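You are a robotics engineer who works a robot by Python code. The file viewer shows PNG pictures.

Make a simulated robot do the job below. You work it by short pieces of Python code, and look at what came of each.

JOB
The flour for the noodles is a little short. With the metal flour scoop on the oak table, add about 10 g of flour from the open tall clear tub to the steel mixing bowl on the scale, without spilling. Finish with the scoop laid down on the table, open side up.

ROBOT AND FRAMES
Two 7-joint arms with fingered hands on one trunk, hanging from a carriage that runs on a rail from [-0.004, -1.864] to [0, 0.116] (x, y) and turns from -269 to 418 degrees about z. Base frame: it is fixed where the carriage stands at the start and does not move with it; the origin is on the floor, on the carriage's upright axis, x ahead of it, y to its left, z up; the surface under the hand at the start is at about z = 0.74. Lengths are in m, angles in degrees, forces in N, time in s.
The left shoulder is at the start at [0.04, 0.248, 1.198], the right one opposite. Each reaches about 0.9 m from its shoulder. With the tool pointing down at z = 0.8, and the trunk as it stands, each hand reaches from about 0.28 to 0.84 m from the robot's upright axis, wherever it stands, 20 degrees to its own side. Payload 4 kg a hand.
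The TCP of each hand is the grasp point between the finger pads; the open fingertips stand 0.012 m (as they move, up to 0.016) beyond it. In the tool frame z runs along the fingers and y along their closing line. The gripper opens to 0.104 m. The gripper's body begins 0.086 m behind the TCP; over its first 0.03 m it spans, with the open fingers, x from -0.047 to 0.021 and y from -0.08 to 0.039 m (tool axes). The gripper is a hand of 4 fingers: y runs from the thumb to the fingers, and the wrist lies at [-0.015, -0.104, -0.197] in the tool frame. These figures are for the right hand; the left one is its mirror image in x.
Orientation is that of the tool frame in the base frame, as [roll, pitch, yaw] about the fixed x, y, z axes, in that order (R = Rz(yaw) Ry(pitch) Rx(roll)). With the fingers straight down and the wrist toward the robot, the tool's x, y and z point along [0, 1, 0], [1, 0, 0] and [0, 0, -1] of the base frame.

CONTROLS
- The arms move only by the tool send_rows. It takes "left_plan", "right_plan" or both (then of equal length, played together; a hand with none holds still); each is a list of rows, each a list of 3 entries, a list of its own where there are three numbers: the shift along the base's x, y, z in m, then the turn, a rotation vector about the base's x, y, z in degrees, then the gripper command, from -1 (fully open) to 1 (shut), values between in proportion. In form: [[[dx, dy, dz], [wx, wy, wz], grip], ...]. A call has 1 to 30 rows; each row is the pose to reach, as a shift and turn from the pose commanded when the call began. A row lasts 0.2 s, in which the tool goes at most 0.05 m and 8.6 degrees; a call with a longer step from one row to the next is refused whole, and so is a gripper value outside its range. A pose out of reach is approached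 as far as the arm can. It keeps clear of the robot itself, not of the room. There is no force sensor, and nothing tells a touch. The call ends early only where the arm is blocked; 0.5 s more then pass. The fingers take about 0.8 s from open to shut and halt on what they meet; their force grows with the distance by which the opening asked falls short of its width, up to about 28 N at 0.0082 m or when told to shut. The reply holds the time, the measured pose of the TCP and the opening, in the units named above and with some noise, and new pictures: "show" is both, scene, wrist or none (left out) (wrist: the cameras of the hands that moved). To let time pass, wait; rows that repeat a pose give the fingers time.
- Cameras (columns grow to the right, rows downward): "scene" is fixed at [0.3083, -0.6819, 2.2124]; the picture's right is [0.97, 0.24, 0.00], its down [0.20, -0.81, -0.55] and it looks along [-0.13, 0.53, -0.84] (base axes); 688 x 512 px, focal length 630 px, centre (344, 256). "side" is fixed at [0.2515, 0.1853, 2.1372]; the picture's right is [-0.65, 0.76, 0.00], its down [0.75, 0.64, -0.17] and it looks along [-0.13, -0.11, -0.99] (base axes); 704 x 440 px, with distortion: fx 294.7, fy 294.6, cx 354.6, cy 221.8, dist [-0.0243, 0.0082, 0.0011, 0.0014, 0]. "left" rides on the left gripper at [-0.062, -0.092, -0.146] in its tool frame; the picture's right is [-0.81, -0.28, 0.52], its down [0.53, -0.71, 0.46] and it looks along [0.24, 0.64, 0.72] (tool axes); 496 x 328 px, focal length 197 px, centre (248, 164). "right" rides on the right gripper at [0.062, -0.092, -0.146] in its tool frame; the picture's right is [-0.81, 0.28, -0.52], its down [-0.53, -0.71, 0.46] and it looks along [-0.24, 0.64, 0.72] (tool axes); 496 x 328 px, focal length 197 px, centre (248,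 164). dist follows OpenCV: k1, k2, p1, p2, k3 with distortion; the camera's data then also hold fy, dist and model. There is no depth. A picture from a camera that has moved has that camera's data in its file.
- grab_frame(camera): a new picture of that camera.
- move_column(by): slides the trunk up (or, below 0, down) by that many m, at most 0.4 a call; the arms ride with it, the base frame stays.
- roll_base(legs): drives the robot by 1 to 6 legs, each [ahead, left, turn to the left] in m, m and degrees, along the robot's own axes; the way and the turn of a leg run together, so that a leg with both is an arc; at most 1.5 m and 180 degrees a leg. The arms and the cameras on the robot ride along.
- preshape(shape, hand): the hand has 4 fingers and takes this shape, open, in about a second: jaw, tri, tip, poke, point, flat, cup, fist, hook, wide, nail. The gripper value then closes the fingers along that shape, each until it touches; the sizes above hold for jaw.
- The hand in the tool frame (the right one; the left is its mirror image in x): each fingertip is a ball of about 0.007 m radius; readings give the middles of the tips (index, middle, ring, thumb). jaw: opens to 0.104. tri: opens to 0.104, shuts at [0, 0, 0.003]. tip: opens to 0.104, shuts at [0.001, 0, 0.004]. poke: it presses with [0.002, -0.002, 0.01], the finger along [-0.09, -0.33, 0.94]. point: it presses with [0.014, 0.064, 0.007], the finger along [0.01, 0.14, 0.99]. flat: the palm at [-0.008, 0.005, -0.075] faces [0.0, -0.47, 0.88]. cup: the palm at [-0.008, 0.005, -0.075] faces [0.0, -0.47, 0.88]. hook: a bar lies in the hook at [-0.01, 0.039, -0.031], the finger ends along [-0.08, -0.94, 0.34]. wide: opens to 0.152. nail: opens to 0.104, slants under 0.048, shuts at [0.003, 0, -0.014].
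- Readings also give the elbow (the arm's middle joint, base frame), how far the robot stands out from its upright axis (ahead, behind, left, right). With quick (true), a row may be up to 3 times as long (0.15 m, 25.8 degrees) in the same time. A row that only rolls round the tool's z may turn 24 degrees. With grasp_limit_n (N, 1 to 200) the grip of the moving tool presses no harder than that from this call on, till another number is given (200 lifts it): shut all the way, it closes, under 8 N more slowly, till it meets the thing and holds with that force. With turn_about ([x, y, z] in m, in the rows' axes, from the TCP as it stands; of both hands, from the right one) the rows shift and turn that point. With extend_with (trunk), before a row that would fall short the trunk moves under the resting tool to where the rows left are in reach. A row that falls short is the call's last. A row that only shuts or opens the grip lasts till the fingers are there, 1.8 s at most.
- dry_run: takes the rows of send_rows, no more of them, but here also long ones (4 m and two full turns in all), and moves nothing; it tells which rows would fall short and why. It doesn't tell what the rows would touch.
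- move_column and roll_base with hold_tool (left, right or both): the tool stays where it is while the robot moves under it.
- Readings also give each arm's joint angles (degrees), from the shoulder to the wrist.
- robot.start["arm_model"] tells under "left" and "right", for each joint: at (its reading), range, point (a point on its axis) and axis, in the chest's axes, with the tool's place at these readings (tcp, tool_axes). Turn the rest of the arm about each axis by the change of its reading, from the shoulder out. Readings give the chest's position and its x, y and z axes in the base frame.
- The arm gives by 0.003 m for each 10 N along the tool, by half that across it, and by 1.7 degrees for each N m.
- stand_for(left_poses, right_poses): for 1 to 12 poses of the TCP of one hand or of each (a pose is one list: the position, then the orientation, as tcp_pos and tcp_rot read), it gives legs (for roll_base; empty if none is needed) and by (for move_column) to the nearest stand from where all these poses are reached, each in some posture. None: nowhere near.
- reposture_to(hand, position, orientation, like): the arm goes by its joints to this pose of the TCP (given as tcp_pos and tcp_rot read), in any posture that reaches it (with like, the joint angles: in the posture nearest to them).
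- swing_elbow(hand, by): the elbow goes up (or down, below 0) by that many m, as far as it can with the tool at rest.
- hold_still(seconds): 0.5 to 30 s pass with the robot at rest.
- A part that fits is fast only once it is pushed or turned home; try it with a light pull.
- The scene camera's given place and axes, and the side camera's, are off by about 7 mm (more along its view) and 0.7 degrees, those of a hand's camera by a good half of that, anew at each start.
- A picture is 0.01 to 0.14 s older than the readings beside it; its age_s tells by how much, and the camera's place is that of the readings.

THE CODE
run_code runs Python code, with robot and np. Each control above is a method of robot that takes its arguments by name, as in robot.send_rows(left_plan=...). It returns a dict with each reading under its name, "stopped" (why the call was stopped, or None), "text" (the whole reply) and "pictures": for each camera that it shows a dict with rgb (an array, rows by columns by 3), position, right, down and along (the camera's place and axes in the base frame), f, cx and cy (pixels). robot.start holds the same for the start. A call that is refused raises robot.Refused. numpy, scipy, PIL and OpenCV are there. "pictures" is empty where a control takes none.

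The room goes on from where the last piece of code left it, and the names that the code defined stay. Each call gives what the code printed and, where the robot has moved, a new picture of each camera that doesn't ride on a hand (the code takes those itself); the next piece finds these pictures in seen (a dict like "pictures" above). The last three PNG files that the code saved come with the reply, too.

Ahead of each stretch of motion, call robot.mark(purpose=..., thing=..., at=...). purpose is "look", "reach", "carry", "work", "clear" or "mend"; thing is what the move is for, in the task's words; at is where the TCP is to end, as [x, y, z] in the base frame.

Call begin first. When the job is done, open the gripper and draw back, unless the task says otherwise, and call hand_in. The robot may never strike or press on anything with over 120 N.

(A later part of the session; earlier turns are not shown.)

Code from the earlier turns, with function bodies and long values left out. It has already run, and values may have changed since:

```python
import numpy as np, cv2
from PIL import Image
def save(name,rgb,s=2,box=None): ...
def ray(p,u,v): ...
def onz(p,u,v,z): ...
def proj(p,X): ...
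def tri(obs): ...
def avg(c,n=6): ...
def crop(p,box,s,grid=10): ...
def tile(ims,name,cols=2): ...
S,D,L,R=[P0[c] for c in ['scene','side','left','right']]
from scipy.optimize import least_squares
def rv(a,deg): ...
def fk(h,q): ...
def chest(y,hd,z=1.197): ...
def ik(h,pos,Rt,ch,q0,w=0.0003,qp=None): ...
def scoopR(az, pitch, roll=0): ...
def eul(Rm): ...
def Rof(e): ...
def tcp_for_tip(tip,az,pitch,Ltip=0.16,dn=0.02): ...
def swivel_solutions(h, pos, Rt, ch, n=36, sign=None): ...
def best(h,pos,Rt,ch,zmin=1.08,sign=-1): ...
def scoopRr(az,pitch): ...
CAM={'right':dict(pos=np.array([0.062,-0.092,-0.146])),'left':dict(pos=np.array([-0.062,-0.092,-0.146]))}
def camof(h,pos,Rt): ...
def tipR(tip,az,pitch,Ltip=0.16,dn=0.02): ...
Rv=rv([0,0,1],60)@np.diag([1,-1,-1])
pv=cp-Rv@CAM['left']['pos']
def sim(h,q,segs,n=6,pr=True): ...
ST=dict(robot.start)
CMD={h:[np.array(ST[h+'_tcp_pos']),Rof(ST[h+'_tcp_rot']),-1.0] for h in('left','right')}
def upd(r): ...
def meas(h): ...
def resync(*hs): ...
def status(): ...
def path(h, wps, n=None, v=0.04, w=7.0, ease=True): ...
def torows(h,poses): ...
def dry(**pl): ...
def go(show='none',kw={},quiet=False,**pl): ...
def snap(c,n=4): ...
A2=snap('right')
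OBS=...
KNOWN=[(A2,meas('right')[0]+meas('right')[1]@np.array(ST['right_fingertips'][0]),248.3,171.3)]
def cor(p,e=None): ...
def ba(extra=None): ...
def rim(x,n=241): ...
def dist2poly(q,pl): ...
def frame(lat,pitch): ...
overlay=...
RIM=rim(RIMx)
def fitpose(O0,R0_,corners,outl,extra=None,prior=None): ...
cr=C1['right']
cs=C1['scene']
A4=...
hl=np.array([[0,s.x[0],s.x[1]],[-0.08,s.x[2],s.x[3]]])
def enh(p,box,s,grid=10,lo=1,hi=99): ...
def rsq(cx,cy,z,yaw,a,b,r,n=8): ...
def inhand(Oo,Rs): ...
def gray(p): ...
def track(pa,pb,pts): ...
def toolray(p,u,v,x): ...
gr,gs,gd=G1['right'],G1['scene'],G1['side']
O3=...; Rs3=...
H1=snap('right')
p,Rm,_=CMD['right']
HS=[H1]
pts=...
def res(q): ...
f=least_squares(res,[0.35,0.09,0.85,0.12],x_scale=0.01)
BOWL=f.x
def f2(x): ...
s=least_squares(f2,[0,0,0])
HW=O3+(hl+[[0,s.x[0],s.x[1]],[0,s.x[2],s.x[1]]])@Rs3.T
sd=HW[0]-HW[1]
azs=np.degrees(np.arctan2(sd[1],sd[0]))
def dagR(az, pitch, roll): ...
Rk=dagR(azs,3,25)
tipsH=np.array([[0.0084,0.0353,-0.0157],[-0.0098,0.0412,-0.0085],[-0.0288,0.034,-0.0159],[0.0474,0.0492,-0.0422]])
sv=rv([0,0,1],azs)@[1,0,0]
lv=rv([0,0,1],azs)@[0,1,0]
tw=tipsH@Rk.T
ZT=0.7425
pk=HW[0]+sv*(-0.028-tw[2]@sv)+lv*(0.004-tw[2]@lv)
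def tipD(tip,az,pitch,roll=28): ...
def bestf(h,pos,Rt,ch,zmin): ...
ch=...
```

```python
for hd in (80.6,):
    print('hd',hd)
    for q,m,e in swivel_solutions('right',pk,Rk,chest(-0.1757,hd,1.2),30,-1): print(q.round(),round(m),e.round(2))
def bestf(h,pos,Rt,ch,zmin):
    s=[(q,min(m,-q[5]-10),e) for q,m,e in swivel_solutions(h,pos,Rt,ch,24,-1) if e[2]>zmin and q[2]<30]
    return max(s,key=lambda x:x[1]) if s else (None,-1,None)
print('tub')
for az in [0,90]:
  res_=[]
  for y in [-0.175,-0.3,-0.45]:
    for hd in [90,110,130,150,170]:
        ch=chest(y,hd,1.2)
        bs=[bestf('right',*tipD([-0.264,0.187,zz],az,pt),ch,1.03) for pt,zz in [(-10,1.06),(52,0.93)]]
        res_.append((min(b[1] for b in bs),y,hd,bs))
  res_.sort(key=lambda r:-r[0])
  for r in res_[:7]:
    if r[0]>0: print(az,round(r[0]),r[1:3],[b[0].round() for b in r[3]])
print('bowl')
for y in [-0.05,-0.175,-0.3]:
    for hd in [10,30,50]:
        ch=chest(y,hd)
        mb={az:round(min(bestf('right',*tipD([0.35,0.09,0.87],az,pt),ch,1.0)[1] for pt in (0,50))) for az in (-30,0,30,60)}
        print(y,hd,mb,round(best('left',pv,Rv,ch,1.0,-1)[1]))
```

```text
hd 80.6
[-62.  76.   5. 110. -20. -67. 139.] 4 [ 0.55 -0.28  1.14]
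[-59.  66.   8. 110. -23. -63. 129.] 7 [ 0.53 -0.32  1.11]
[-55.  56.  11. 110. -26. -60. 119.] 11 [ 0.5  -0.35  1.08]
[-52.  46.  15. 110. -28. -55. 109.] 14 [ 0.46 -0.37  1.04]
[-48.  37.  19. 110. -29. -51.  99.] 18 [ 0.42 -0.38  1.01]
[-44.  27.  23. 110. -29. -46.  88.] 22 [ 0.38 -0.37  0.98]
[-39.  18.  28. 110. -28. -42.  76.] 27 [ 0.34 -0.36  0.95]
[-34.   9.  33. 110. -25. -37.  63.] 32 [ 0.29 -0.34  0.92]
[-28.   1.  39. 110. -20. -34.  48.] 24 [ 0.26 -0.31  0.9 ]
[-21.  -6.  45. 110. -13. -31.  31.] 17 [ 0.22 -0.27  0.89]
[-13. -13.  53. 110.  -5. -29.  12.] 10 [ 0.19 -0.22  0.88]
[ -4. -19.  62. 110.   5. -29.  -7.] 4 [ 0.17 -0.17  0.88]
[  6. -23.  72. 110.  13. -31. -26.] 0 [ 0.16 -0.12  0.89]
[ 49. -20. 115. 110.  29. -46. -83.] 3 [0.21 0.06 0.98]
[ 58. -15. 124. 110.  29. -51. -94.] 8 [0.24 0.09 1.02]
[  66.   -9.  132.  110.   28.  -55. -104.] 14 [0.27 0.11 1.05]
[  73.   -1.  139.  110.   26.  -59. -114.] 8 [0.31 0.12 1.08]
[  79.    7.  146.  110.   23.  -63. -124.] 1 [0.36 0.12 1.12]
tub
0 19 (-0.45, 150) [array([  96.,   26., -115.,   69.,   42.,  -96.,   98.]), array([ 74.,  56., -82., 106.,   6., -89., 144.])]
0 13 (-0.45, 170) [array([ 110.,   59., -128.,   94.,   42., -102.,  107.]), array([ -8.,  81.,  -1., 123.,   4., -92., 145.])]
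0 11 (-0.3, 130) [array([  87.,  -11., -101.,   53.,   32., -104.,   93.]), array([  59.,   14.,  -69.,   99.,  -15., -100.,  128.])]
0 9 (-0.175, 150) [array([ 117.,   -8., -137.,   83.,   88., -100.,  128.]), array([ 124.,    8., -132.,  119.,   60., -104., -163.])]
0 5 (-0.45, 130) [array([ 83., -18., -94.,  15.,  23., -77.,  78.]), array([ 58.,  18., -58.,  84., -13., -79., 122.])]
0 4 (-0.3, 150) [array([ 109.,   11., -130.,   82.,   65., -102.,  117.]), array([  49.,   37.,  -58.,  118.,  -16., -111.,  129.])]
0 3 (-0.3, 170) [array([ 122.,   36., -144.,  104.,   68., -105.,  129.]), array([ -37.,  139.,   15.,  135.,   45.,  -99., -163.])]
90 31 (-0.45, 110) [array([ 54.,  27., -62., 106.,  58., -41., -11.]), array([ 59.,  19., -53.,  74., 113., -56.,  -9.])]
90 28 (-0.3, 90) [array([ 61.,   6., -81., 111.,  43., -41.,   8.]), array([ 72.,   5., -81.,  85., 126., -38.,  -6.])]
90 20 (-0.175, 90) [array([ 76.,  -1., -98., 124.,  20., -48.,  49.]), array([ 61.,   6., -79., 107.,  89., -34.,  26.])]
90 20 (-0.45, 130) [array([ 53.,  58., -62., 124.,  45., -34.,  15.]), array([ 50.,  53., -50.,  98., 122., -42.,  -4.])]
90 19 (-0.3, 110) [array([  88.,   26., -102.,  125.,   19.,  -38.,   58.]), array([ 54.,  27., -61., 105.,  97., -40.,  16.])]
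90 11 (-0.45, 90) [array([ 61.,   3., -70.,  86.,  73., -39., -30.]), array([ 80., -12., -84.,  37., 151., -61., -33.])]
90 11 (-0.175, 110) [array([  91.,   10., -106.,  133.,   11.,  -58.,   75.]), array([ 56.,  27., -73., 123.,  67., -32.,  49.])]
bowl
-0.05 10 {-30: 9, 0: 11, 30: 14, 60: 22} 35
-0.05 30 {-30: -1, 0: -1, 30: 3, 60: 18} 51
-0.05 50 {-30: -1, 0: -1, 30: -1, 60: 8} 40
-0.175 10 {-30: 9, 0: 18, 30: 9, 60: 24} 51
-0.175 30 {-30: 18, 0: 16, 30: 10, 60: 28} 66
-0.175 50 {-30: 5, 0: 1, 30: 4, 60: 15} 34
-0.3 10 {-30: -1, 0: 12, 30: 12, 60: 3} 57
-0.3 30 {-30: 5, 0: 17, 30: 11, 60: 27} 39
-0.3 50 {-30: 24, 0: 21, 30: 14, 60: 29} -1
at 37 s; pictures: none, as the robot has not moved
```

```python
for y in (-0.1757,-0.3):
  for hd in (70,60,50,40,30):
    print('y',y,'hd',hd)
    for q,m,e in swivel_solutions('right',pk,Rk,chest(y,hd,1.2),18,-1):
        if m>8 and q[2]<30: print('   ',q.round(),round(m),e.round(2))
```

```text
y -0.1757 hd 70
    [ -6.  77. -44. 106. -17. -66. 129.] 38 [ 0.54 -0.32  1.11]
    [-29.  62. -11. 106. -23. -61. 113.] 37 [ 0.5  -0.37  1.05]
    [-31.  46.   2. 106. -26. -54.  96.] 35 [ 0.44 -0.39  0.99]
    [-28.  29.  12. 106. -28. -47.  79.] 38 [ 0.37 -0.38  0.94]
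    [-23.  14.  21. 106. -26. -40.  59.] 37 [ 0.3  -0.35  0.9 ]
    [  75.   77. -135.  106.  -10.  -69.  145.] 12 [ 0.57 -0.25  1.15]
y -0.1757 hd 60
    [ 28.  69. -73. 101. -15. -64. 122.] 43 [ 0.53 -0.35  1.08]
    [ -1.  59. -34. 101. -21. -59. 106.] 43 [ 0.48 -0.38  1.02]
    [-12.  45. -14. 101. -25. -54.  89.] 43 [ 0.42 -0.39  0.96]
    [-14.  29.  -0. 101. -28. -47.  72.] 43 [ 0.35 -0.38  0.92]
    [-12.  13.  11. 101. -27. -40.  53.] 36 [ 0.28 -0.34  0.89]
    [ -8.  -2.  23. 101. -23. -34.  31.] 21 [ 0.23 -0.28  0.87]
    [  70.   66. -125.  101.   -8.  -67.  138.] 22 [ 0.55 -0.29  1.13]
y -0.1757 hd 50
    [ 43.  57. -84.  94. -13. -61. 115.] 50 [ 0.5  -0.36  1.05]
    [ 19.  51. -51.  94. -19. -57. 100.] 50 [ 0.46 -0.39  1.  ]
    [  5.  39. -28.  94. -24. -52.  84.] 50 [ 0.4  -0.39  0.94]
    [ -1.  25. -12.  94. -28. -46.  67.] 48 [ 0.33 -0.37  0.9 ]
    [ -2.  10.   2.  94. -28. -39.  48.] 33 [ 0.27 -0.33  0.88]
    [ -0.  -5.  15.  94. -25. -33.  27.] 18 [ 0.22 -0.27  0.88]
    [  69.   54. -119.   94.   -6.  -63.  131.] 28 [ 0.53 -0.32  1.11]
y -0.1757 hd 40
    [ 49.  44. -88.  85. -12. -57. 110.] 58 [ 0.47 -0.37  1.03]
    [ 31.  40. -61.  85. -19. -54.  94.] 59 [ 0.43 -0.39  0.98]
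    [ 18.  31. -39.  85. -24. -49.  79.] 54 [ 0.37 -0.38  0.93]
    [ 10.  19. -21.  85. -28. -43.  63.] 42 [ 0.32 -0.36  0.9 ]
    [  7.   6.  -6.  85. -30. -37.  45.] 29 [ 0.26 -0.32  0.88]
    [  7.  -8.   8.  85. -28. -31.  24.] 15 [ 0.22 -0.26  0.88]
    [  82.   33. -138.   85.    3.  -59.  140.] 9 [ 0.51 -0.28  1.14]
    [  68.   41. -115.   85.   -5.  -59.  125.] 32 [ 0.5  -0.34  1.09]
y -0.1757 hd 30
    [ 53.  30. -89.  75. -11. -52. 104.] 53 [ 0.43 -0.37  1.02]
    [ 39.  28. -67.  75. -18. -49.  90.] 51 [ 0.39 -0.38  0.97]
    [ 27.  21. -47.  75. -24. -45.  75.] 44 [ 0.35 -0.37  0.93]
    [ 19.  11. -29.  75. -29. -39.  59.] 34 [ 0.3  -0.34  0.91]
    [ 15.  -1. -13.  75. -31. -34.  42.] 22 [ 0.25 -0.3   0.89]
    [ 14. -13.   3.  75. -31. -27.  23.] 10 [ 0.21 -0.25  0.9 ]
    [  79.   21. -132.   75.    4.  -53.  134.] 15 [ 0.47 -0.3   1.12]
    [  67.   28. -112.   75.   -4.  -53.  119.] 35 [ 0.46 -0.34  1.07]
y -0.3 hd 70
    [ 29.  64. -68.  92.  -9. -67. 119.] 48 [ 0.54 -0.36  1.06]
    [  6.  55. -35.  92. -17. -64. 104.] 51 [ 0.5  -0.39  1.  ]
    [ -3.  41. -15.  92. -25. -59.  89.] 52 [ 0.45 -0.4   0.95]
    [ -5.  26.   0.  92. -31. -53.  75.] 49 [ 0.38 -0.39  0.91]
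    [ -4.  11.  13.  92. -35. -45.  59.] 34 [ 0.32 -0.36  0.88]
    [  1.  -3.  26.  92. -36. -37.  42.] 20 [ 0.26 -0.31  0.88]
    [  64.   64. -113.   92.   -0.  -68.  134.] 34 [ 0.56 -0.31  1.11]
y -0.3 hd 60
    [ 43.  52. -79.  84.  -8. -65. 114.] 50 [ 0.52 -0.37  1.04]
    [ 24.  46. -50.  84. -17. -62.  99.] 53 [ 0.48 -0.4   0.99]
    [ 12.  35. -28.  84. -25. -57.  86.] 58 [ 0.43 -0.4   0.94]
    [  7.  22. -11.  84. -32. -51.  72.] 45 [ 0.37 -0.39  0.9 ]
    [  6.   8.   3.  84. -38. -43.  57.] 31 [ 0.31 -0.36  0.88]
    [  9.  -6.  18.  84. -41. -35.  41.] 17 [ 0.25 -0.31  0.88]
    [  82.   43. -137.   84.   10.  -64.  142.] 10 [ 0.54 -0.28  1.14]
    [  65.   51. -111.   84.    1.  -65.  128.] 36 [ 0.54 -0.33  1.09]
y -0.3 hd 50
    [ 50.  38. -83.  74.  -8. -60. 109.] 55 [ 0.49 -0.38  1.02]
    [ 35.  34. -59.  74. -18. -58.  96.] 57 [ 0.45 -0.4   0.98]
    [ 24.  26. -38.  74. -27. -53.  83.] 49 [ 0.4  -0.4   0.94]
    [ 18.  15. -20.  74. -35. -48.  70.] 38 [ 0.35 -0.38  0.91]
    [ 15.   2.  -4.  74. -41. -40.  57.] 25 [ 0.3  -0.35  0.9 ]
    [ 16. -10.  11.  74. -46. -32.  42.] 13 [ 0.25 -0.31  0.9 ]
    [  78.   30. -131.   74.   12.  -60.  135.] 16 [ 0.51 -0.31  1.12]
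    [  65.   36. -109.   74.    2.  -61.  122.] 38 [ 0.51 -0.35  1.07]
y -0.3 hd 40
    [ 53.  23. -85.  62.  -8. -54. 104.] 46 [ 0.44 -0.38  1.02]
    [ 42.  20. -64.  62. -19. -52.  92.] 43 [ 0.41 -0.39  0.98]
    [ 33.  14. -45.  62. -29. -48.  81.] 37 [ 0.37 -0.38  0.94]
    [ 27.   5. -27.  62. -38. -43.  69.] 28 [ 0.33 -0.37  0.92]
    [ 24.  -5. -10.  62. -47. -36.  58.] 18 [ 0.29 -0.34  0.92]
    [  75.   17. -127.   62.   13.  -54.  128.] 20 [ 0.47 -0.32  1.1 ]
    [  65.   22. -107.   62.    2.  -55.  116.] 40 [ 0.46 -0.36  1.06]
y -0.3 hd 30
    [ 55.   6. -85.  44. -10. -46. 100.] 29 [ 0.39 -0.36  1.01]
    [ 47.   4. -66.  44. -22. -44.  90.] 27 [ 0.37 -0.37  0.99]
    [ 41.  -1. -48.  44. -33. -40.  81.] 22 [ 0.34 -0.36  0.97]
    [ 36.  -7. -29.  44. -45. -36.  72.] 16 [ 0.31 -0.34  0.96]
    [ 33. -14. -12.  44. -56. -30.  63.] 9 [ 0.29 -0.32  0.95]
    [  70.    2. -123.   44.   13.  -45.  120.] 24 [ 0.41 -0.33  1.07]
    [  63.    5. -104.   44.    2.  -46.  110.] 28 [ 0.41 -0.35  1.04]
at 37 s; pictures: none, as the robot has not moved
```

```python
HP=np.array([[0,0.04,-0.003],[0,0.074,-0.04],[0.057,0.05,-0.04],[-0.04,0.035,-0.01],[0.062,-0.092,-0.146],[0,0,0]])
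ch55=chest(-0.1757,55,1.2); ch80=chest(-0.1757,80.6,1.2)
ppre=pk+lv*0.03+[0,0,0.17]
sols=[x for x in swivel_solutions('right',ppre,Rk,ch55,36,-1) if x[1]>15 and x[0][2]<30]
for q,m,e in sols: print(q.round(),round(m),e.round(2))
qt=min(sols,key=lambda x:abs(x[0][2]+85))[0]; print('target',qt)
q0=np.array(ST['right_joint angles'])
for s in np.linspace(0,1,11):
    p,Rq,pts_=fk('right',q0+(qt-q0)*s); c,Rc=ch80; X=(p+HP@Rq.T)@Rc.T+c
    print(round(s,1),X[-1].round(2),'minz',X[:,2].min().round(3),'cam',X[4].round(2),'wrist',(Rc@pts_[5]+c).round(2),'elb',(Rc@pts_[3]+c).round(2))
pT=X[-1]; RT=Rc@Rq; print(pT,eul(RT))
```

```text
[ 43.  76. -66. 114.   6. -66.  99.] 30 [ 0.53 -0.39  1.13]
[ 20.  70. -38. 114.   3. -67.  90.] 30 [ 0.51 -0.4   1.09]
[  8.  63. -23. 114.   1. -67.  81.] 30 [ 0.49 -0.41  1.05]
[  3.  55. -13. 114.  -2. -67.  72.] 30 [ 0.46 -0.4   1.01]
[  1.  46.  -7. 114.  -4. -67.  64.] 30 [ 0.44 -0.39  0.97]
[  0.  38.  -1. 114.  -7. -66.  55.] 30 [ 0.41 -0.37  0.94]
[  0.  29.   4. 114.  -9. -65.  46.] 30 [ 0.38 -0.35  0.92]
[  1.  20.   8. 114. -11. -63.  37.] 30 [ 0.34 -0.32  0.9 ]
[  3.  12.  13. 114. -13. -62.  28.] 30 [ 0.31 -0.29  0.89]
[  5.   4.  18. 114. -14. -60.  19.] 27 [ 0.28 -0.25  0.88]
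[  8.  -5.  23. 114. -15. -58.  10.] 18 [ 0.26 -0.22  0.88]
[  80.   77. -107.  114.    8.  -65.  107.] 30 [ 0.54 -0.38  1.17]
target [ 43.2675  75.9394 -65.8728 113.6827   5.6254 -66.0997  98.5655]
0.0 [ 0.69 -0.02  0.82] minz 0.815 cam [ 0.81 -0.02  0.96] wrist [0.78 0.06 1.01] elb [ 0.58 -0.18  1.17]
0.1 [0.66 0.06 0.79] minz 0.791 cam [0.77 0.02 0.94] wrist [0.75 0.08 1.  ] elb [ 0.58 -0.18  1.17]
0.2 [0.64 0.14 0.79] minz 0.784 cam [0.72 0.05 0.92] wrist [0.71 0.1  0.99] elb [ 0.58 -0.17  1.17]
0.3 [0.61 0.21 0.8 ] minz 0.796 cam [0.67 0.08 0.91] wrist [0.68 0.12 0.99] elb [ 0.58 -0.17  1.16]
0.4 [0.59 0.27 0.82] minz 0.819 cam [0.62 0.11 0.9 ] wrist [0.64 0.14 0.99] elb [ 0.57 -0.16  1.16]
0.5 [0.57 0.32 0.85] minz 0.845 cam [0.57 0.14 0.91] wrist [0.61 0.15 0.99] elb [ 0.57 -0.16  1.15]
0.6 [0.56 0.34 0.87] minz 0.869 cam [0.52 0.17 0.92] wrist [0.57 0.16 1.  ] elb [ 0.57 -0.16  1.15]
0.7 [0.56 0.36 0.89] minz 0.886 cam [0.48 0.2  0.94] wrist [0.54 0.17 1.  ] elb [ 0.57 -0.15  1.15]
0.8 [0.55 0.35 0.9 ] minz 0.896 cam [0.44 0.22 0.96] wrist [0.5  0.17 1.01] elb [ 0.57 -0.15  1.14]
0.9 [0.55 0.34 0.9 ] minz 0.898 cam [0.42 0.23 0.98] wrist [0.47 0.17 1.02] elb [ 0.57 -0.15  1.14]
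1.0 [0.54 0.31 0.9 ] minz 0.896 cam [0.4  0.24 0.99] wrist [0.43 0.16 1.03] elb [ 0.57 -0.15  1.13]
[0.5411 0.3073 0.8959] [155.      -3.     136.2202]
at 37 s; pictures: none, as the robot has not moved
```

```python
robot.mark(purpose='mend',thing='metal flour scoop',at=list(map(float,pk)))
p,Rm,_=CMD['right']
pl=path('right',[(p+[0.0,0.02,0.065],rv([0,0,1],0)@Rm,-1.0)],v=0.025)
r=dry(right=pl)
assert 'every row is in reach' in r['text']
go(right=pl)
r=robot.reposture_to(hand='right',position=list(map(float,pT)),orientation=list(map(float,eul(RT))),like=list(map(float,qt))); upd(r); print(r['stopped']); CMD['right'][0]=pT; CMD['right'][1]=RT; status()
if not r['stopped']:
    r=robot.roll_base(legs=[[0,0,-25.6]]); upd(r); resync('left','right'); status(); print(ST['right_fingertips'])
J1={c:snap(c) for c in ['scene','side','right','left']}
Image.fromarray(overlay(J1['right'],[(O3+RIM@Rs3.T,(255,0,0)),(HW,(0,255,0))],3)).save('a.png')
```

```text
every row is in reach
right fingertips at the last pose, as now bent (base frame): [[0.693, -0.004, 0.936], [0.683, 0.01, 0.935], [0.676, 0.026, 0.938], [0.67, -0.06, 0.928]]
t 38.2 stopped None base [-0.0009, -0.1757, 80.6] chest [-0.0013, -0.1755, 1.2009]
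left [-0.3651  0.3544  1.2187] [180.0, 0.0, 170.6] w 0.1035 q [13.7, 101.3, 13.8, 109.9, 96.6, -77.3, 22.8] elb [-0.5528, -0.0314, 1.278] err [-0.0004 -0.0002  0.    ] [0. 0. 0.]
right [0.6884 0.0012 0.8818] [176.6, 0.1, -56.5] w 0.0392 q [66.7, 88.1, -87.5, 67.2, -65.7, 107.5, 24.7] elb [0.5756, -0.1879, 1.185] err [ 0.0005 -0.0007 -0.001 ] [ 0.2 -0.   0.1]
None
t 42.9 stopped None base [-0.0009, -0.1757, 80.6] chest [-0.002, -0.1746, 1.1989]
left [-0.3651  0.3545  1.2188] [180.0, 0.0, 170.6] w 0.1035 q [13.6, 101.6, 14.0, 109.7, 96.9, -77.3, 22.7] elb [-0.5528, -0.0314, 1.278] err [-0.0004 -0.0001  0.0001] [0. 0. 0.]
right [0.5407 0.308  0.8949] [154.9, -3.2, 136.2] w 0.0398 q [44.8, 76.4, -67.7, 113.8, 5.7, -65.9, 99.2] elb [0.5677, -0.1464, 1.1342] err [-0.0004  0.0007 -0.001 ] [ 0.2  0.1 -0. ]
t 44.7 stopped None base [-0.0053, -0.1725, 55.4] chest [-0.002, -0.1746, 1.1988]
left [-0.105   0.4587  1.219 ] [-179.9, 0.0, 145.5] w 0.1036 q [13.5, 101.6, 14.1, 109.7, 96.9, -77.3, 22.7] elb [-0.4357, 0.1892, 1.275] err [0. 0. 0.] [0. 0. 0.]
right [0.694  0.0299 0.8949] [155.0, -3.0, 111.0] w 0.0398 q [44.8, 76.5, -67.7, 113.8, 5.7, -65.8, 99.2] elb [0.53, -0.392, 1.1327] err [0. 0. 0.] [0. 0. 0.]
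[[0.0086, 0.0327, -0.0162], [-0.0101, 0.0367, -0.0092], [-0.0277, 0.0304, -0.0153], [0.0488, 0.0479, -0.0422]]
at 45 s; pictures: scene, side, a.png
```

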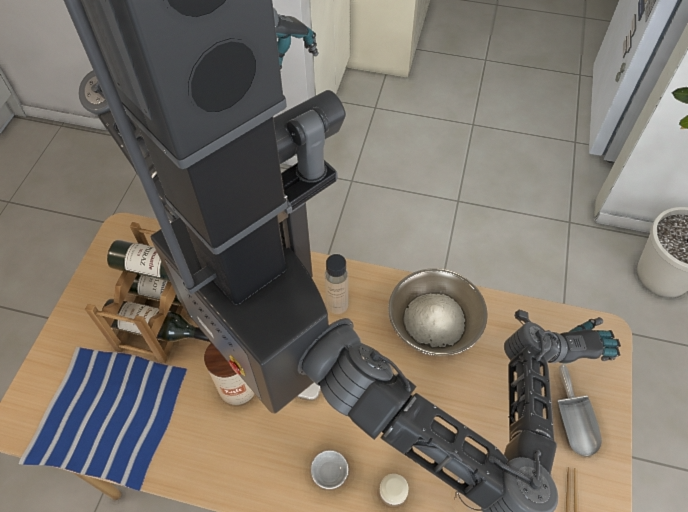

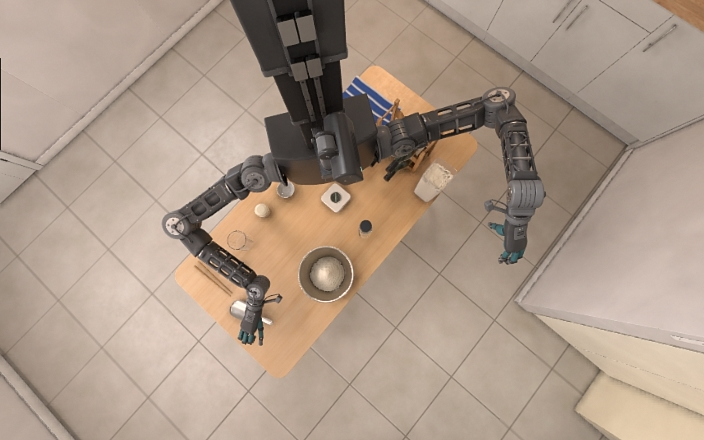

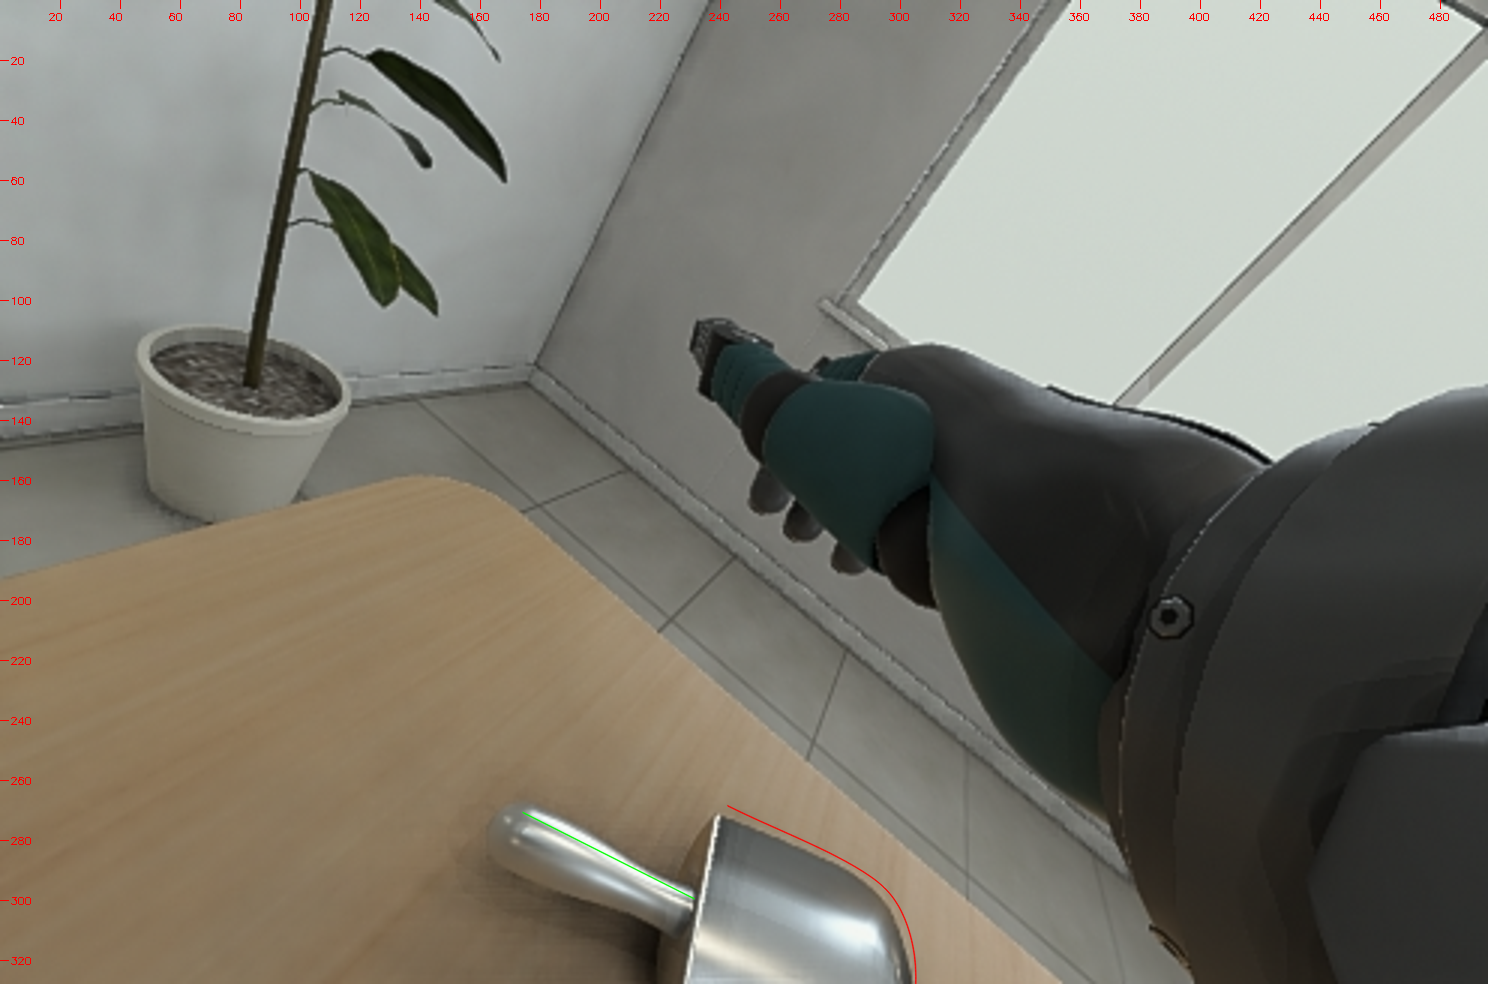

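```python
tile([crop(J1['right'],(150,250,320,328),8,10),crop(J1['scene'],(545,355,625,465),6)],'a.png',1)
tile([crop(J1['side'],(222,290,282,350),10),crop(J1['scene'],(570,305,630,370),10)],'b.png',2)
p,Rm=meas('right'); print(proj(cor(J1['scene']),p+np.array(ST['right_fingertips'])@Rm.T), proj(cor(J1['side']),p+np.array(ST['right_fingertips'])@Rm.T))
```

```text
[[599.1569 343.7709]
 [603.9717 351.9944]
 [603.4278 359.35  ]
 [599.2939 321.8123]] [[254.6387 336.4864]
 [250.2477 336.1395]
 [246.7967 332.6027]
 [260.7213 342.6262]]
at 45 s; pictures: a.png, b.png
```

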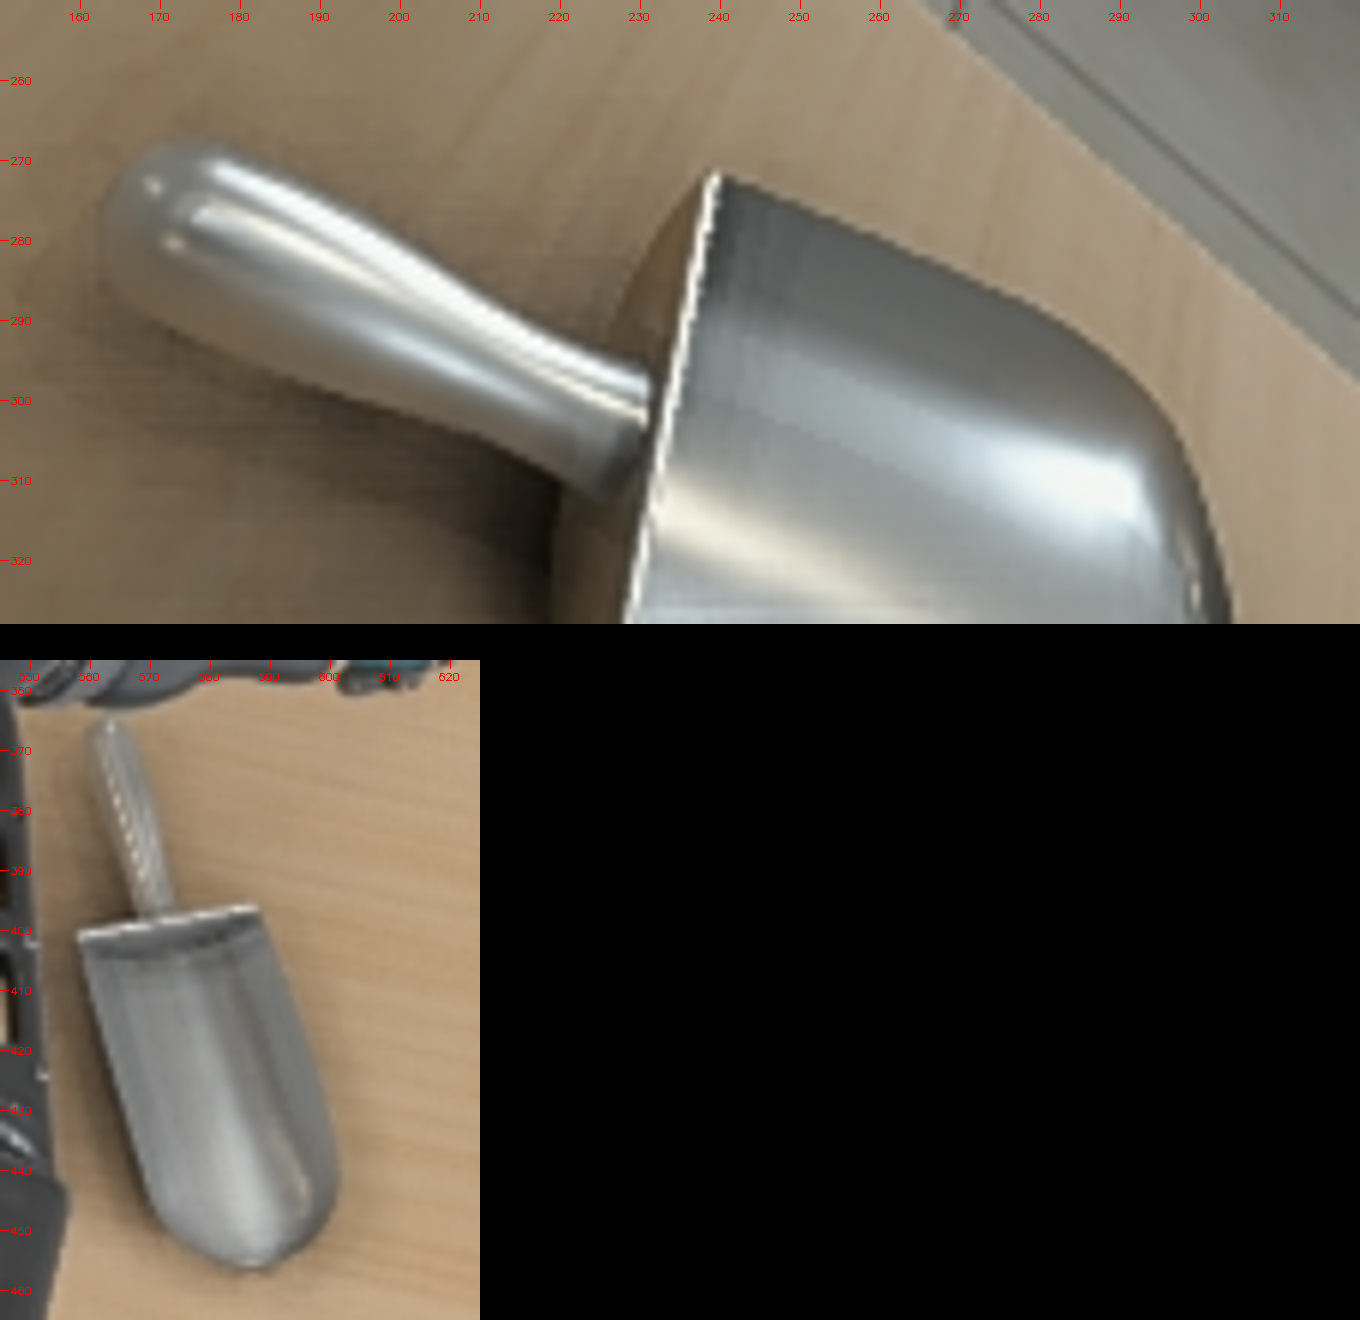

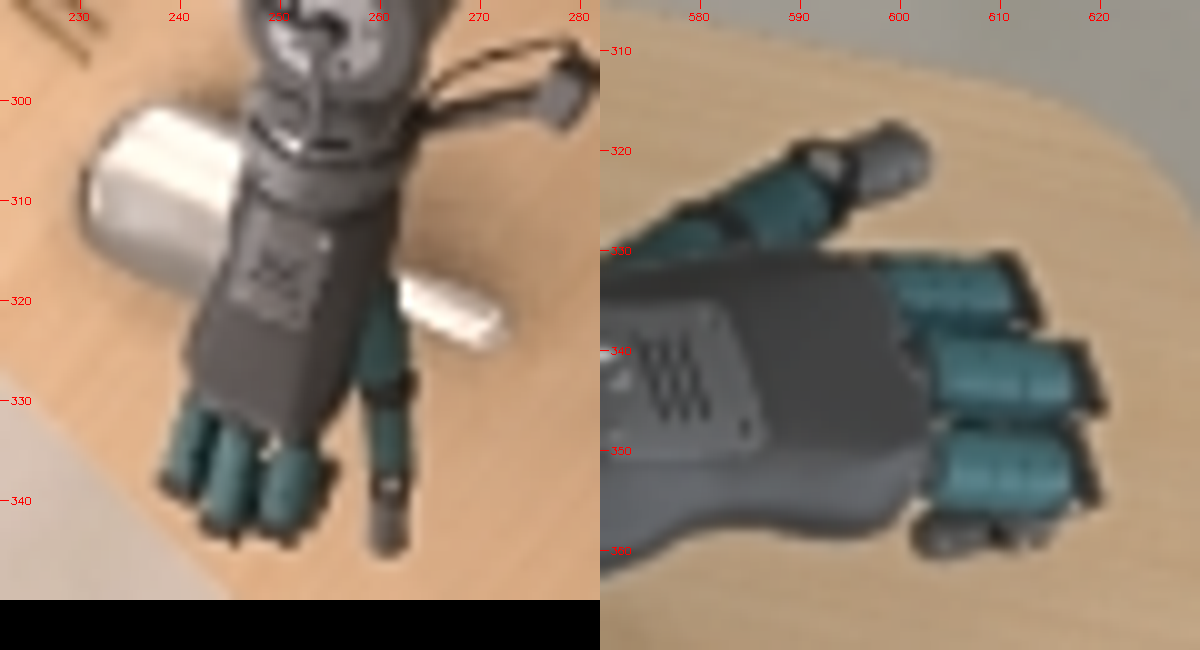

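```python
jr,js,jd=J1['right'],J1['scene'],J1['side']
p,Rm=meas('right'); th=p+Rm@np.array([0.0484,0.0484,-0.042])
KNOWN+= [(js,th,599.7,321.0),(jd,th,260.8,343.5),(js,p+Rm@np.array([-0.0282,0.032,-0.0156]),604.2,358.3)]
OBS['A3']=[(gr,187.3,235.3),(jr,239.6,271.5),(js,588,396.2)]
OBS['B3']=[(gr,221.3,191.7),(js,558.3,400.6)]
OBS['hend3']=[(gr,257.5,260),(jr,174,279.3),(js,563.3,368),(jd,270.2,322.6)]
OBS['hroot3']=[(gr,202,218),(jr,227,304.3)]
OBS['ch1'].append((H1,120,117.3)); OBS['ch2'].append((H1,131.7,115)); OBS['ch2'].append((A4,146,94.7))
OBS['A1']=[(cr,110.7,140),(cs,592.5,405),(A4,190.7,214.5)]; OBS['B1']=[(cr,163.7,94.3),(cs,569.3,412.3),(A4,225,151)]
PT=ba()
```

```text
scene [-0.001  -0.0001 -0.0042] [ 0.03 -0.21  0.03]
side [-0.0023  0.0006 -0.0008] [-0.37 -0.44 -0.07]
left [ 0.0008  0.0001 -0.0017] [ 0.02  0.15 -0.02]
right [ 0.0027 -0.0004 -0.0013] [-0.05 -0.37 -0.08]
A [0.7269 0.0416 0.7669] [[0.4, -0.5], [-0.7, -0.0], [0.1, 0.0], [0.1, 0.6], [-0.4, 0.6], [0.6, -0.2], [-0.1, 0.2]]
B [0.6701 0.0027 0.7785] [[0.2, 0.0], [-0.2, -0.0], [0.4, -0.3], [0.8, 0.2], [-0.8, 0.8], [0.3, -0.2], [-0.0, 0.3]]
ch1 [ 0.7231 -0.187   0.7414] [[-0.1, -0.1], [0.0, 0.3], [-0.0, 0.1], [-0.4, -0.1], [0.2, 0.2]]
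ch2 [ 0.7092 -0.189   0.7412] [[-0.0, 0.2], [-0.3, 0.3], [0.0, 0.3], [-0.6, -0.3], [-0.1, 0.5], [0.1, 0.1], [0.3, 0.1]]
hend [0.6526 0.0886 0.773 ] [[-0.5, -1.1], [0.6, 0.2], [-0.5, 0.2], [-0.5, -0.8], [-0.1, 0.5], [1.2, -1.0]]
hole [-0.2973  0.2232  0.9431] [[-0.1, 0.0], [0.2, 0.3], [0.1, 0.0]]
cap [0.0917 0.091  0.9523] [[0.1, -0.0], [-0.3, -0.5], [0.1, 0.2]]
sp_end [ 0.598  -0.3604  0.7408] [[0.0, 0.3], [-0.5, 0.4], [-0.3, -0.2]]
A3 [ 0.7351 -0.0221  0.7791] [[-0.0, 0.1], [0.2, 0.2], [-0.1, -0.3]]
B3 [ 0.6709 -0.0456  0.7662] [[0.1, 0.0], [0.1, 0.2]]
hend3 [0.6776 0.0384 0.7674] [[-0.2, -0.6], [-0.6, -1.1], [0.1, 1.3], [0.5, -0.5]]
hroot3 [ 0.7045 -0.0308  0.7583] [[-0.0, -0.1], [-0.1, -0.0]]
A1 [ 0.7509 -0.0362  0.7635] [[-0.3, 0.2], [-0.1, 0.3], [0.4, -0.2]]
B1 [ 0.6942 -0.0734  0.7773] [[-0.2, -0.2], [-0.3, 0.2], [0.3, 0.3]]
known [ 1.3 -0.6]
known [ 0.3 -0.1]
known [-0.4 -0.3]
known [ 0.4 -0.1]
at 45 s; pictures: none, as the robot has not moved
```

```python
edges=[(jr,[(176,267.5),(185,270.5),(200,280),(215,290.5),(222,294),(166,288.5),(175,293.5),(190,298.5),(205,303),(215,307),(224,312.5)]),
       (gr,[(208,212),(215,218.5),(230,230),(245,240.5),(260,250.5),(198,225),(205,229),(215,237),(230,251),(245,264.5),(253,269.5)])]
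def f(x):
    a=np.array([x[0],-0.0308,x[1]]); b=np.array([x[2],0.0384,x[3]]); d=(b-a)/np.linalg.norm(b-a); o=[]
    for p,l in edges:
        for u,v in l:
            o_,r_=ray(cor(p),u,v); n=np.cross(d,r_); n/=np.linalg.norm(n); dist=abs((o_-a)@n)
            t=np.linalg.lstsq(np.c_[d,-r_],o_-a,rcond=None)[0][0]
            o.append((dist-np.interp(t,[0,0.015,0.04,0.065,0.08],x[4:]))*1000)
    return o
s=least_squares(f,[0.7045,0.7583,0.6776,0.7674,0.007,0.007,0.008,0.0095,0.009],x_scale=0.001); print(s.x,s.fun.round(1))
HW=np.array([[s.x[0],-0.0308,s.x[1]],[s.x[2],0.0384,s.x[3]]]); sd=HW[0]-HW[1]; azs=np.degrees(np.arctan2(sd[1],sd[0])); print(azs)
sv=rv([0,0,1],azs)@[1,0,0]; lv=rv([0,0,1],azs)@[0,1,0]
ZT=0.740
Rk=dagR(azs,1,28); tipsH=np.array([[0.0085,0.0335,-0.016],[-0.010,0.038,-0.009],[-0.0283,0.0315,-0.0156],[0.0484,0.0484,-0.0422]])
tw=tipsH@Rk.T; print(np.c_[tw@sv,tw@lv,tw[:,2]])
pk=HW[0]+sv*(-0.028-tw[2]@sv)+lv*(0.0-tw[2]@lv); pk[2]=ZT+0.007-tw[1,2]; print(pk)
pl=path('right',[(pk+lv*0.028+[0,0,0.05],Rk,-1),(pk+lv*0.026+[0,0,0.004],Rk,-1)],v=0.025)
r=dry(right=pl); assert 'every row is in reach' in r['text']
robot.mark(purpose='mend',thing='metal flour scoop',at=list(map(float,pk)))
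go(right=pl); print(ST['right_fingertips'])
K1={c:snap(c) for c in ['scene','side','right']}
Image.fromarray(overlay(K1['right'],[(HW,(0,255,0))],5,(180,100,440,300))).save('a.png')
```

```text
[0.7042 0.7585 0.6782 0.7658 0.0084 0.0069 0.0088 0.0112 0.0099] [ 0.3  0.7  0.8 -0.1  0.   0.6  0.4  0.6  0.   0.2 -0.1  0.   0.2 -0.5 -1.2 -0.4  0.1 -0.2 -0.2 -0.1 -0.6 -0.7]
-69.40738619670837
[[-0.008   0.0221  0.03  ]
 [ 0.0104  0.0293  0.0256]
 [ 0.0288  0.0205  0.0281]
 [-0.0473  0.0229  0.0608]]
[0.665  0.0152 0.7214]
every row is in reach
right fingertips at the last pose, as now bent (base frame): [[0.708, 0.039, 0.756], [0.72, 0.024, 0.752], [0.719, 0.004, 0.754], [0.694, 0.077, 0.787]]
t 47.0 stopped None base [-0.0054, -0.1725, 55.4] chest [-0.002, -0.1747, 1.1993]
left [-0.1046  0.4587  1.2189] [-179.9, 0.0, 145.5] w 0.1036 q [13.6, 101.5, 14.0, 109.8, 96.8, -77.3, 22.7] elb [-0.4357, 0.1892, 1.275] err [ 0.0004  0.     -0.0001] [0. 0. 0.]
right [0.6914 0.0237 0.7277] [152.0, -0.9, 110.6] w 0.0398 q [33.5, 61.2, -74.2, 92.9, -17.3, -61.8, 115.6] elb [0.5095, -0.3474, 1.0552] err [ 0.002  -0.0006  0.0023] [-0.1 -0.   0. ]
[[0.0086, 0.0327, -0.0162], [-0.0101, 0.0367, -0.0092], [-0.0277, 0.0304, -0.0153], [0.0488, 0.0479, -0.0422]]
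at 47 s; pictures: scene, side, a.png
```

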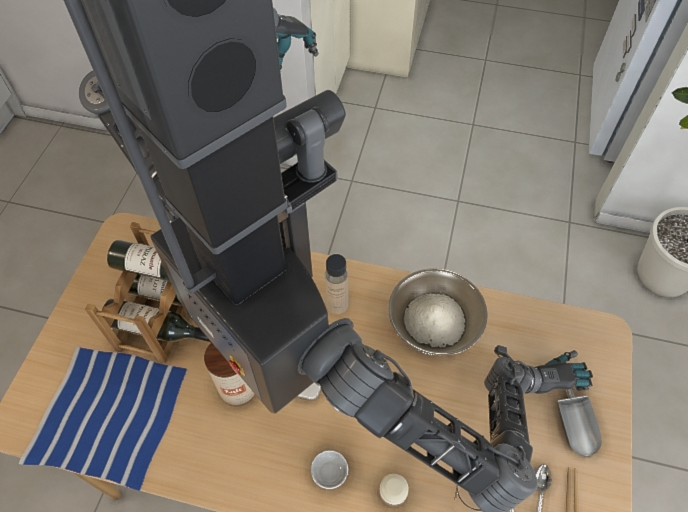

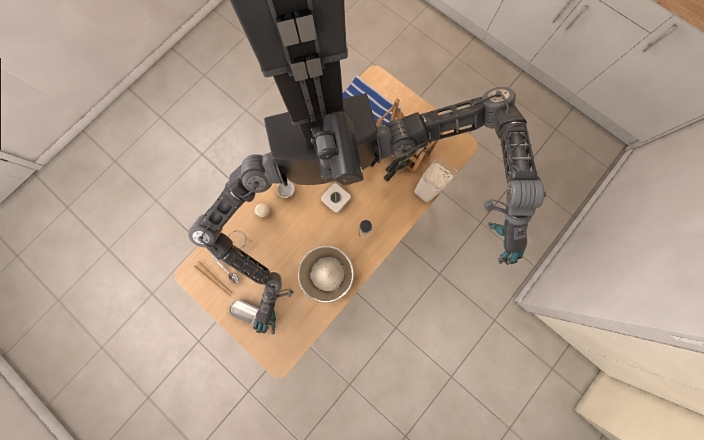

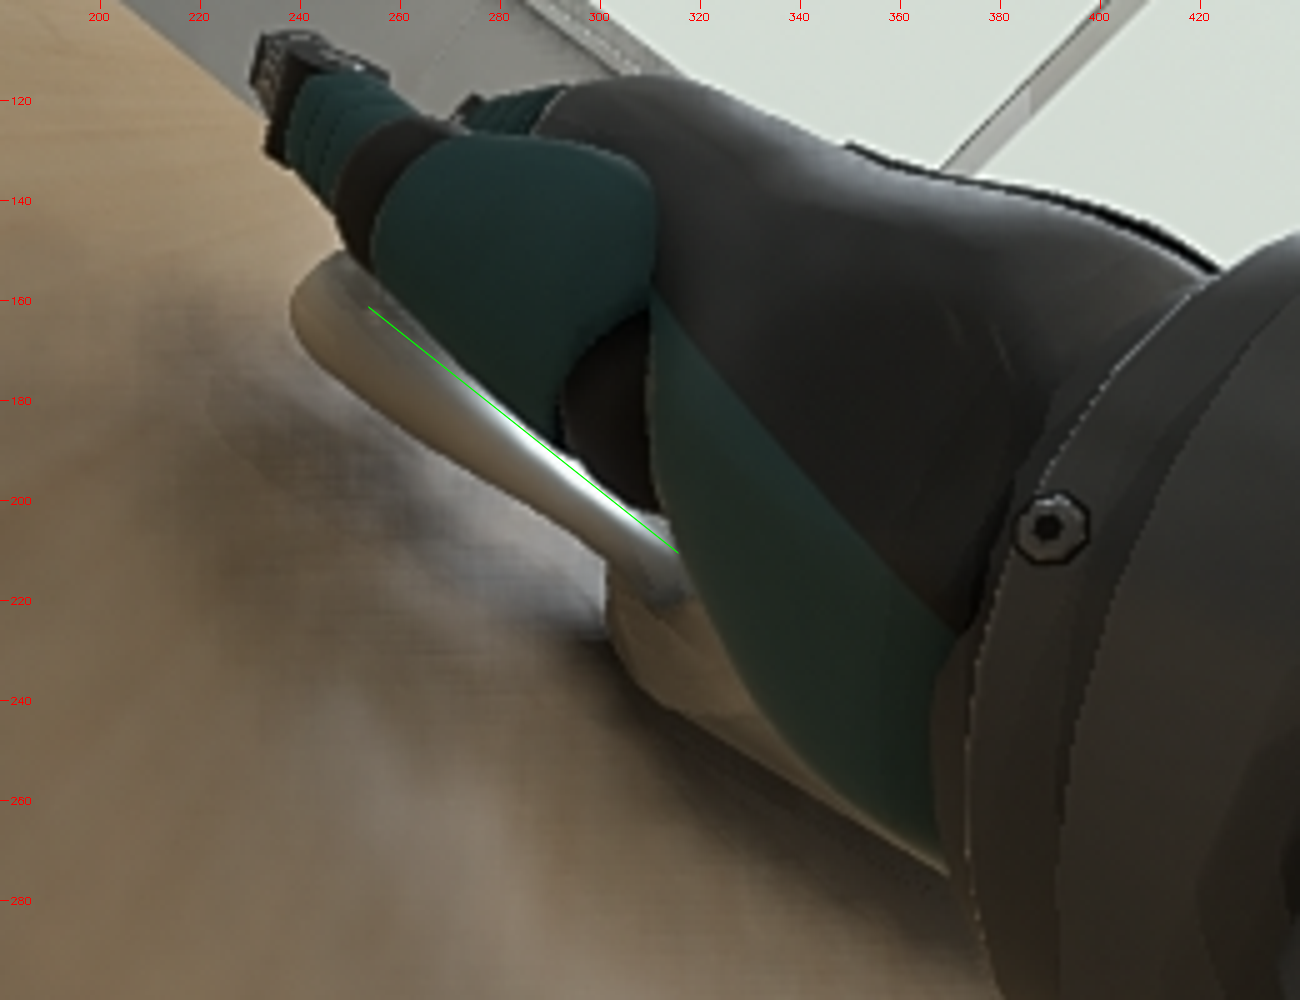

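```python
z=np.array([0,0,1.0])
rows=[(pk+lv*0.022-z*0.001,Rk,-1),(pk+lv*0.014-z*0.0035,Rk,-1),(pk+lv*0.006-z*0.004,Rk,-1),(pk+lv*0.002-z*0.004,Rk,-1),(pk+lv*0.003-z*0.004,Rk,-0.85),(pk+lv*0.006-z*0.004,Rk,-0.7),(pk+lv*0.009-z*0.004,Rk,-0.55)]
go(right=rows); print(ST['right_fingertips'])
p,Rm=meas('right'); tw=p+np.array(ST['right_fingertips'])@Rm.T; print(np.c_[(tw-HW[0])@sv,(tw-HW[0])@lv,tw[:,2]])
K2={c:snap(c) for c in ['scene','side','right']}
Image.fromarray(overlay(K2['right'],[(HW,(0,255,0))]+[(t[None],(255,0,0)) for t in tw],5,(180,100,440,300))).save('a.png')
tile([crop(K1['scene'],(535,345,625,465),6),crop(K2['scene'],(535,345,625,465),6)],'b.png')
```

```text
t 48.8 stopped None base [-0.0054, -0.1725, 55.4] chest [-0.0019, -0.1745, 1.1993]
left [-0.1051  0.4588  1.2191] [-179.9, 0.0, 145.5] w 0.1036 q [13.8, 101.3, 13.9, 109.8, 96.7, -77.5, 22.7] elb [-0.4349, 0.1901, 1.2769] err [-0.0001  0.0001  0.0001] [0. 0. 0.]
right [0.6737 0.0182 0.7181] [151.9, -0.9, 110.7] w 0.0301 q [31.5, 60.8, -74.2, 94.4, -19.0, -63.8, 116.8] elb [0.5068, -0.3516, 1.0474] err [ 0.0003 -0.0001  0.0007] [-0.1 -0.1  0.1]
[[0.0075, 0.0197, -0.0238], [-0.0099, 0.0258, -0.0193], [-0.0284, 0.0183, -0.0243], [0.0411, 0.0519, -0.0432]]
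[[-0.0636 -0.0051  0.7485]
 [-0.0463  0.0024  0.7471]
 [-0.0277 -0.0065  0.7477]
 [-0.0967  0.0141  0.7813]]
at 49 s; pictures: scene, side, a.png, b.png
```

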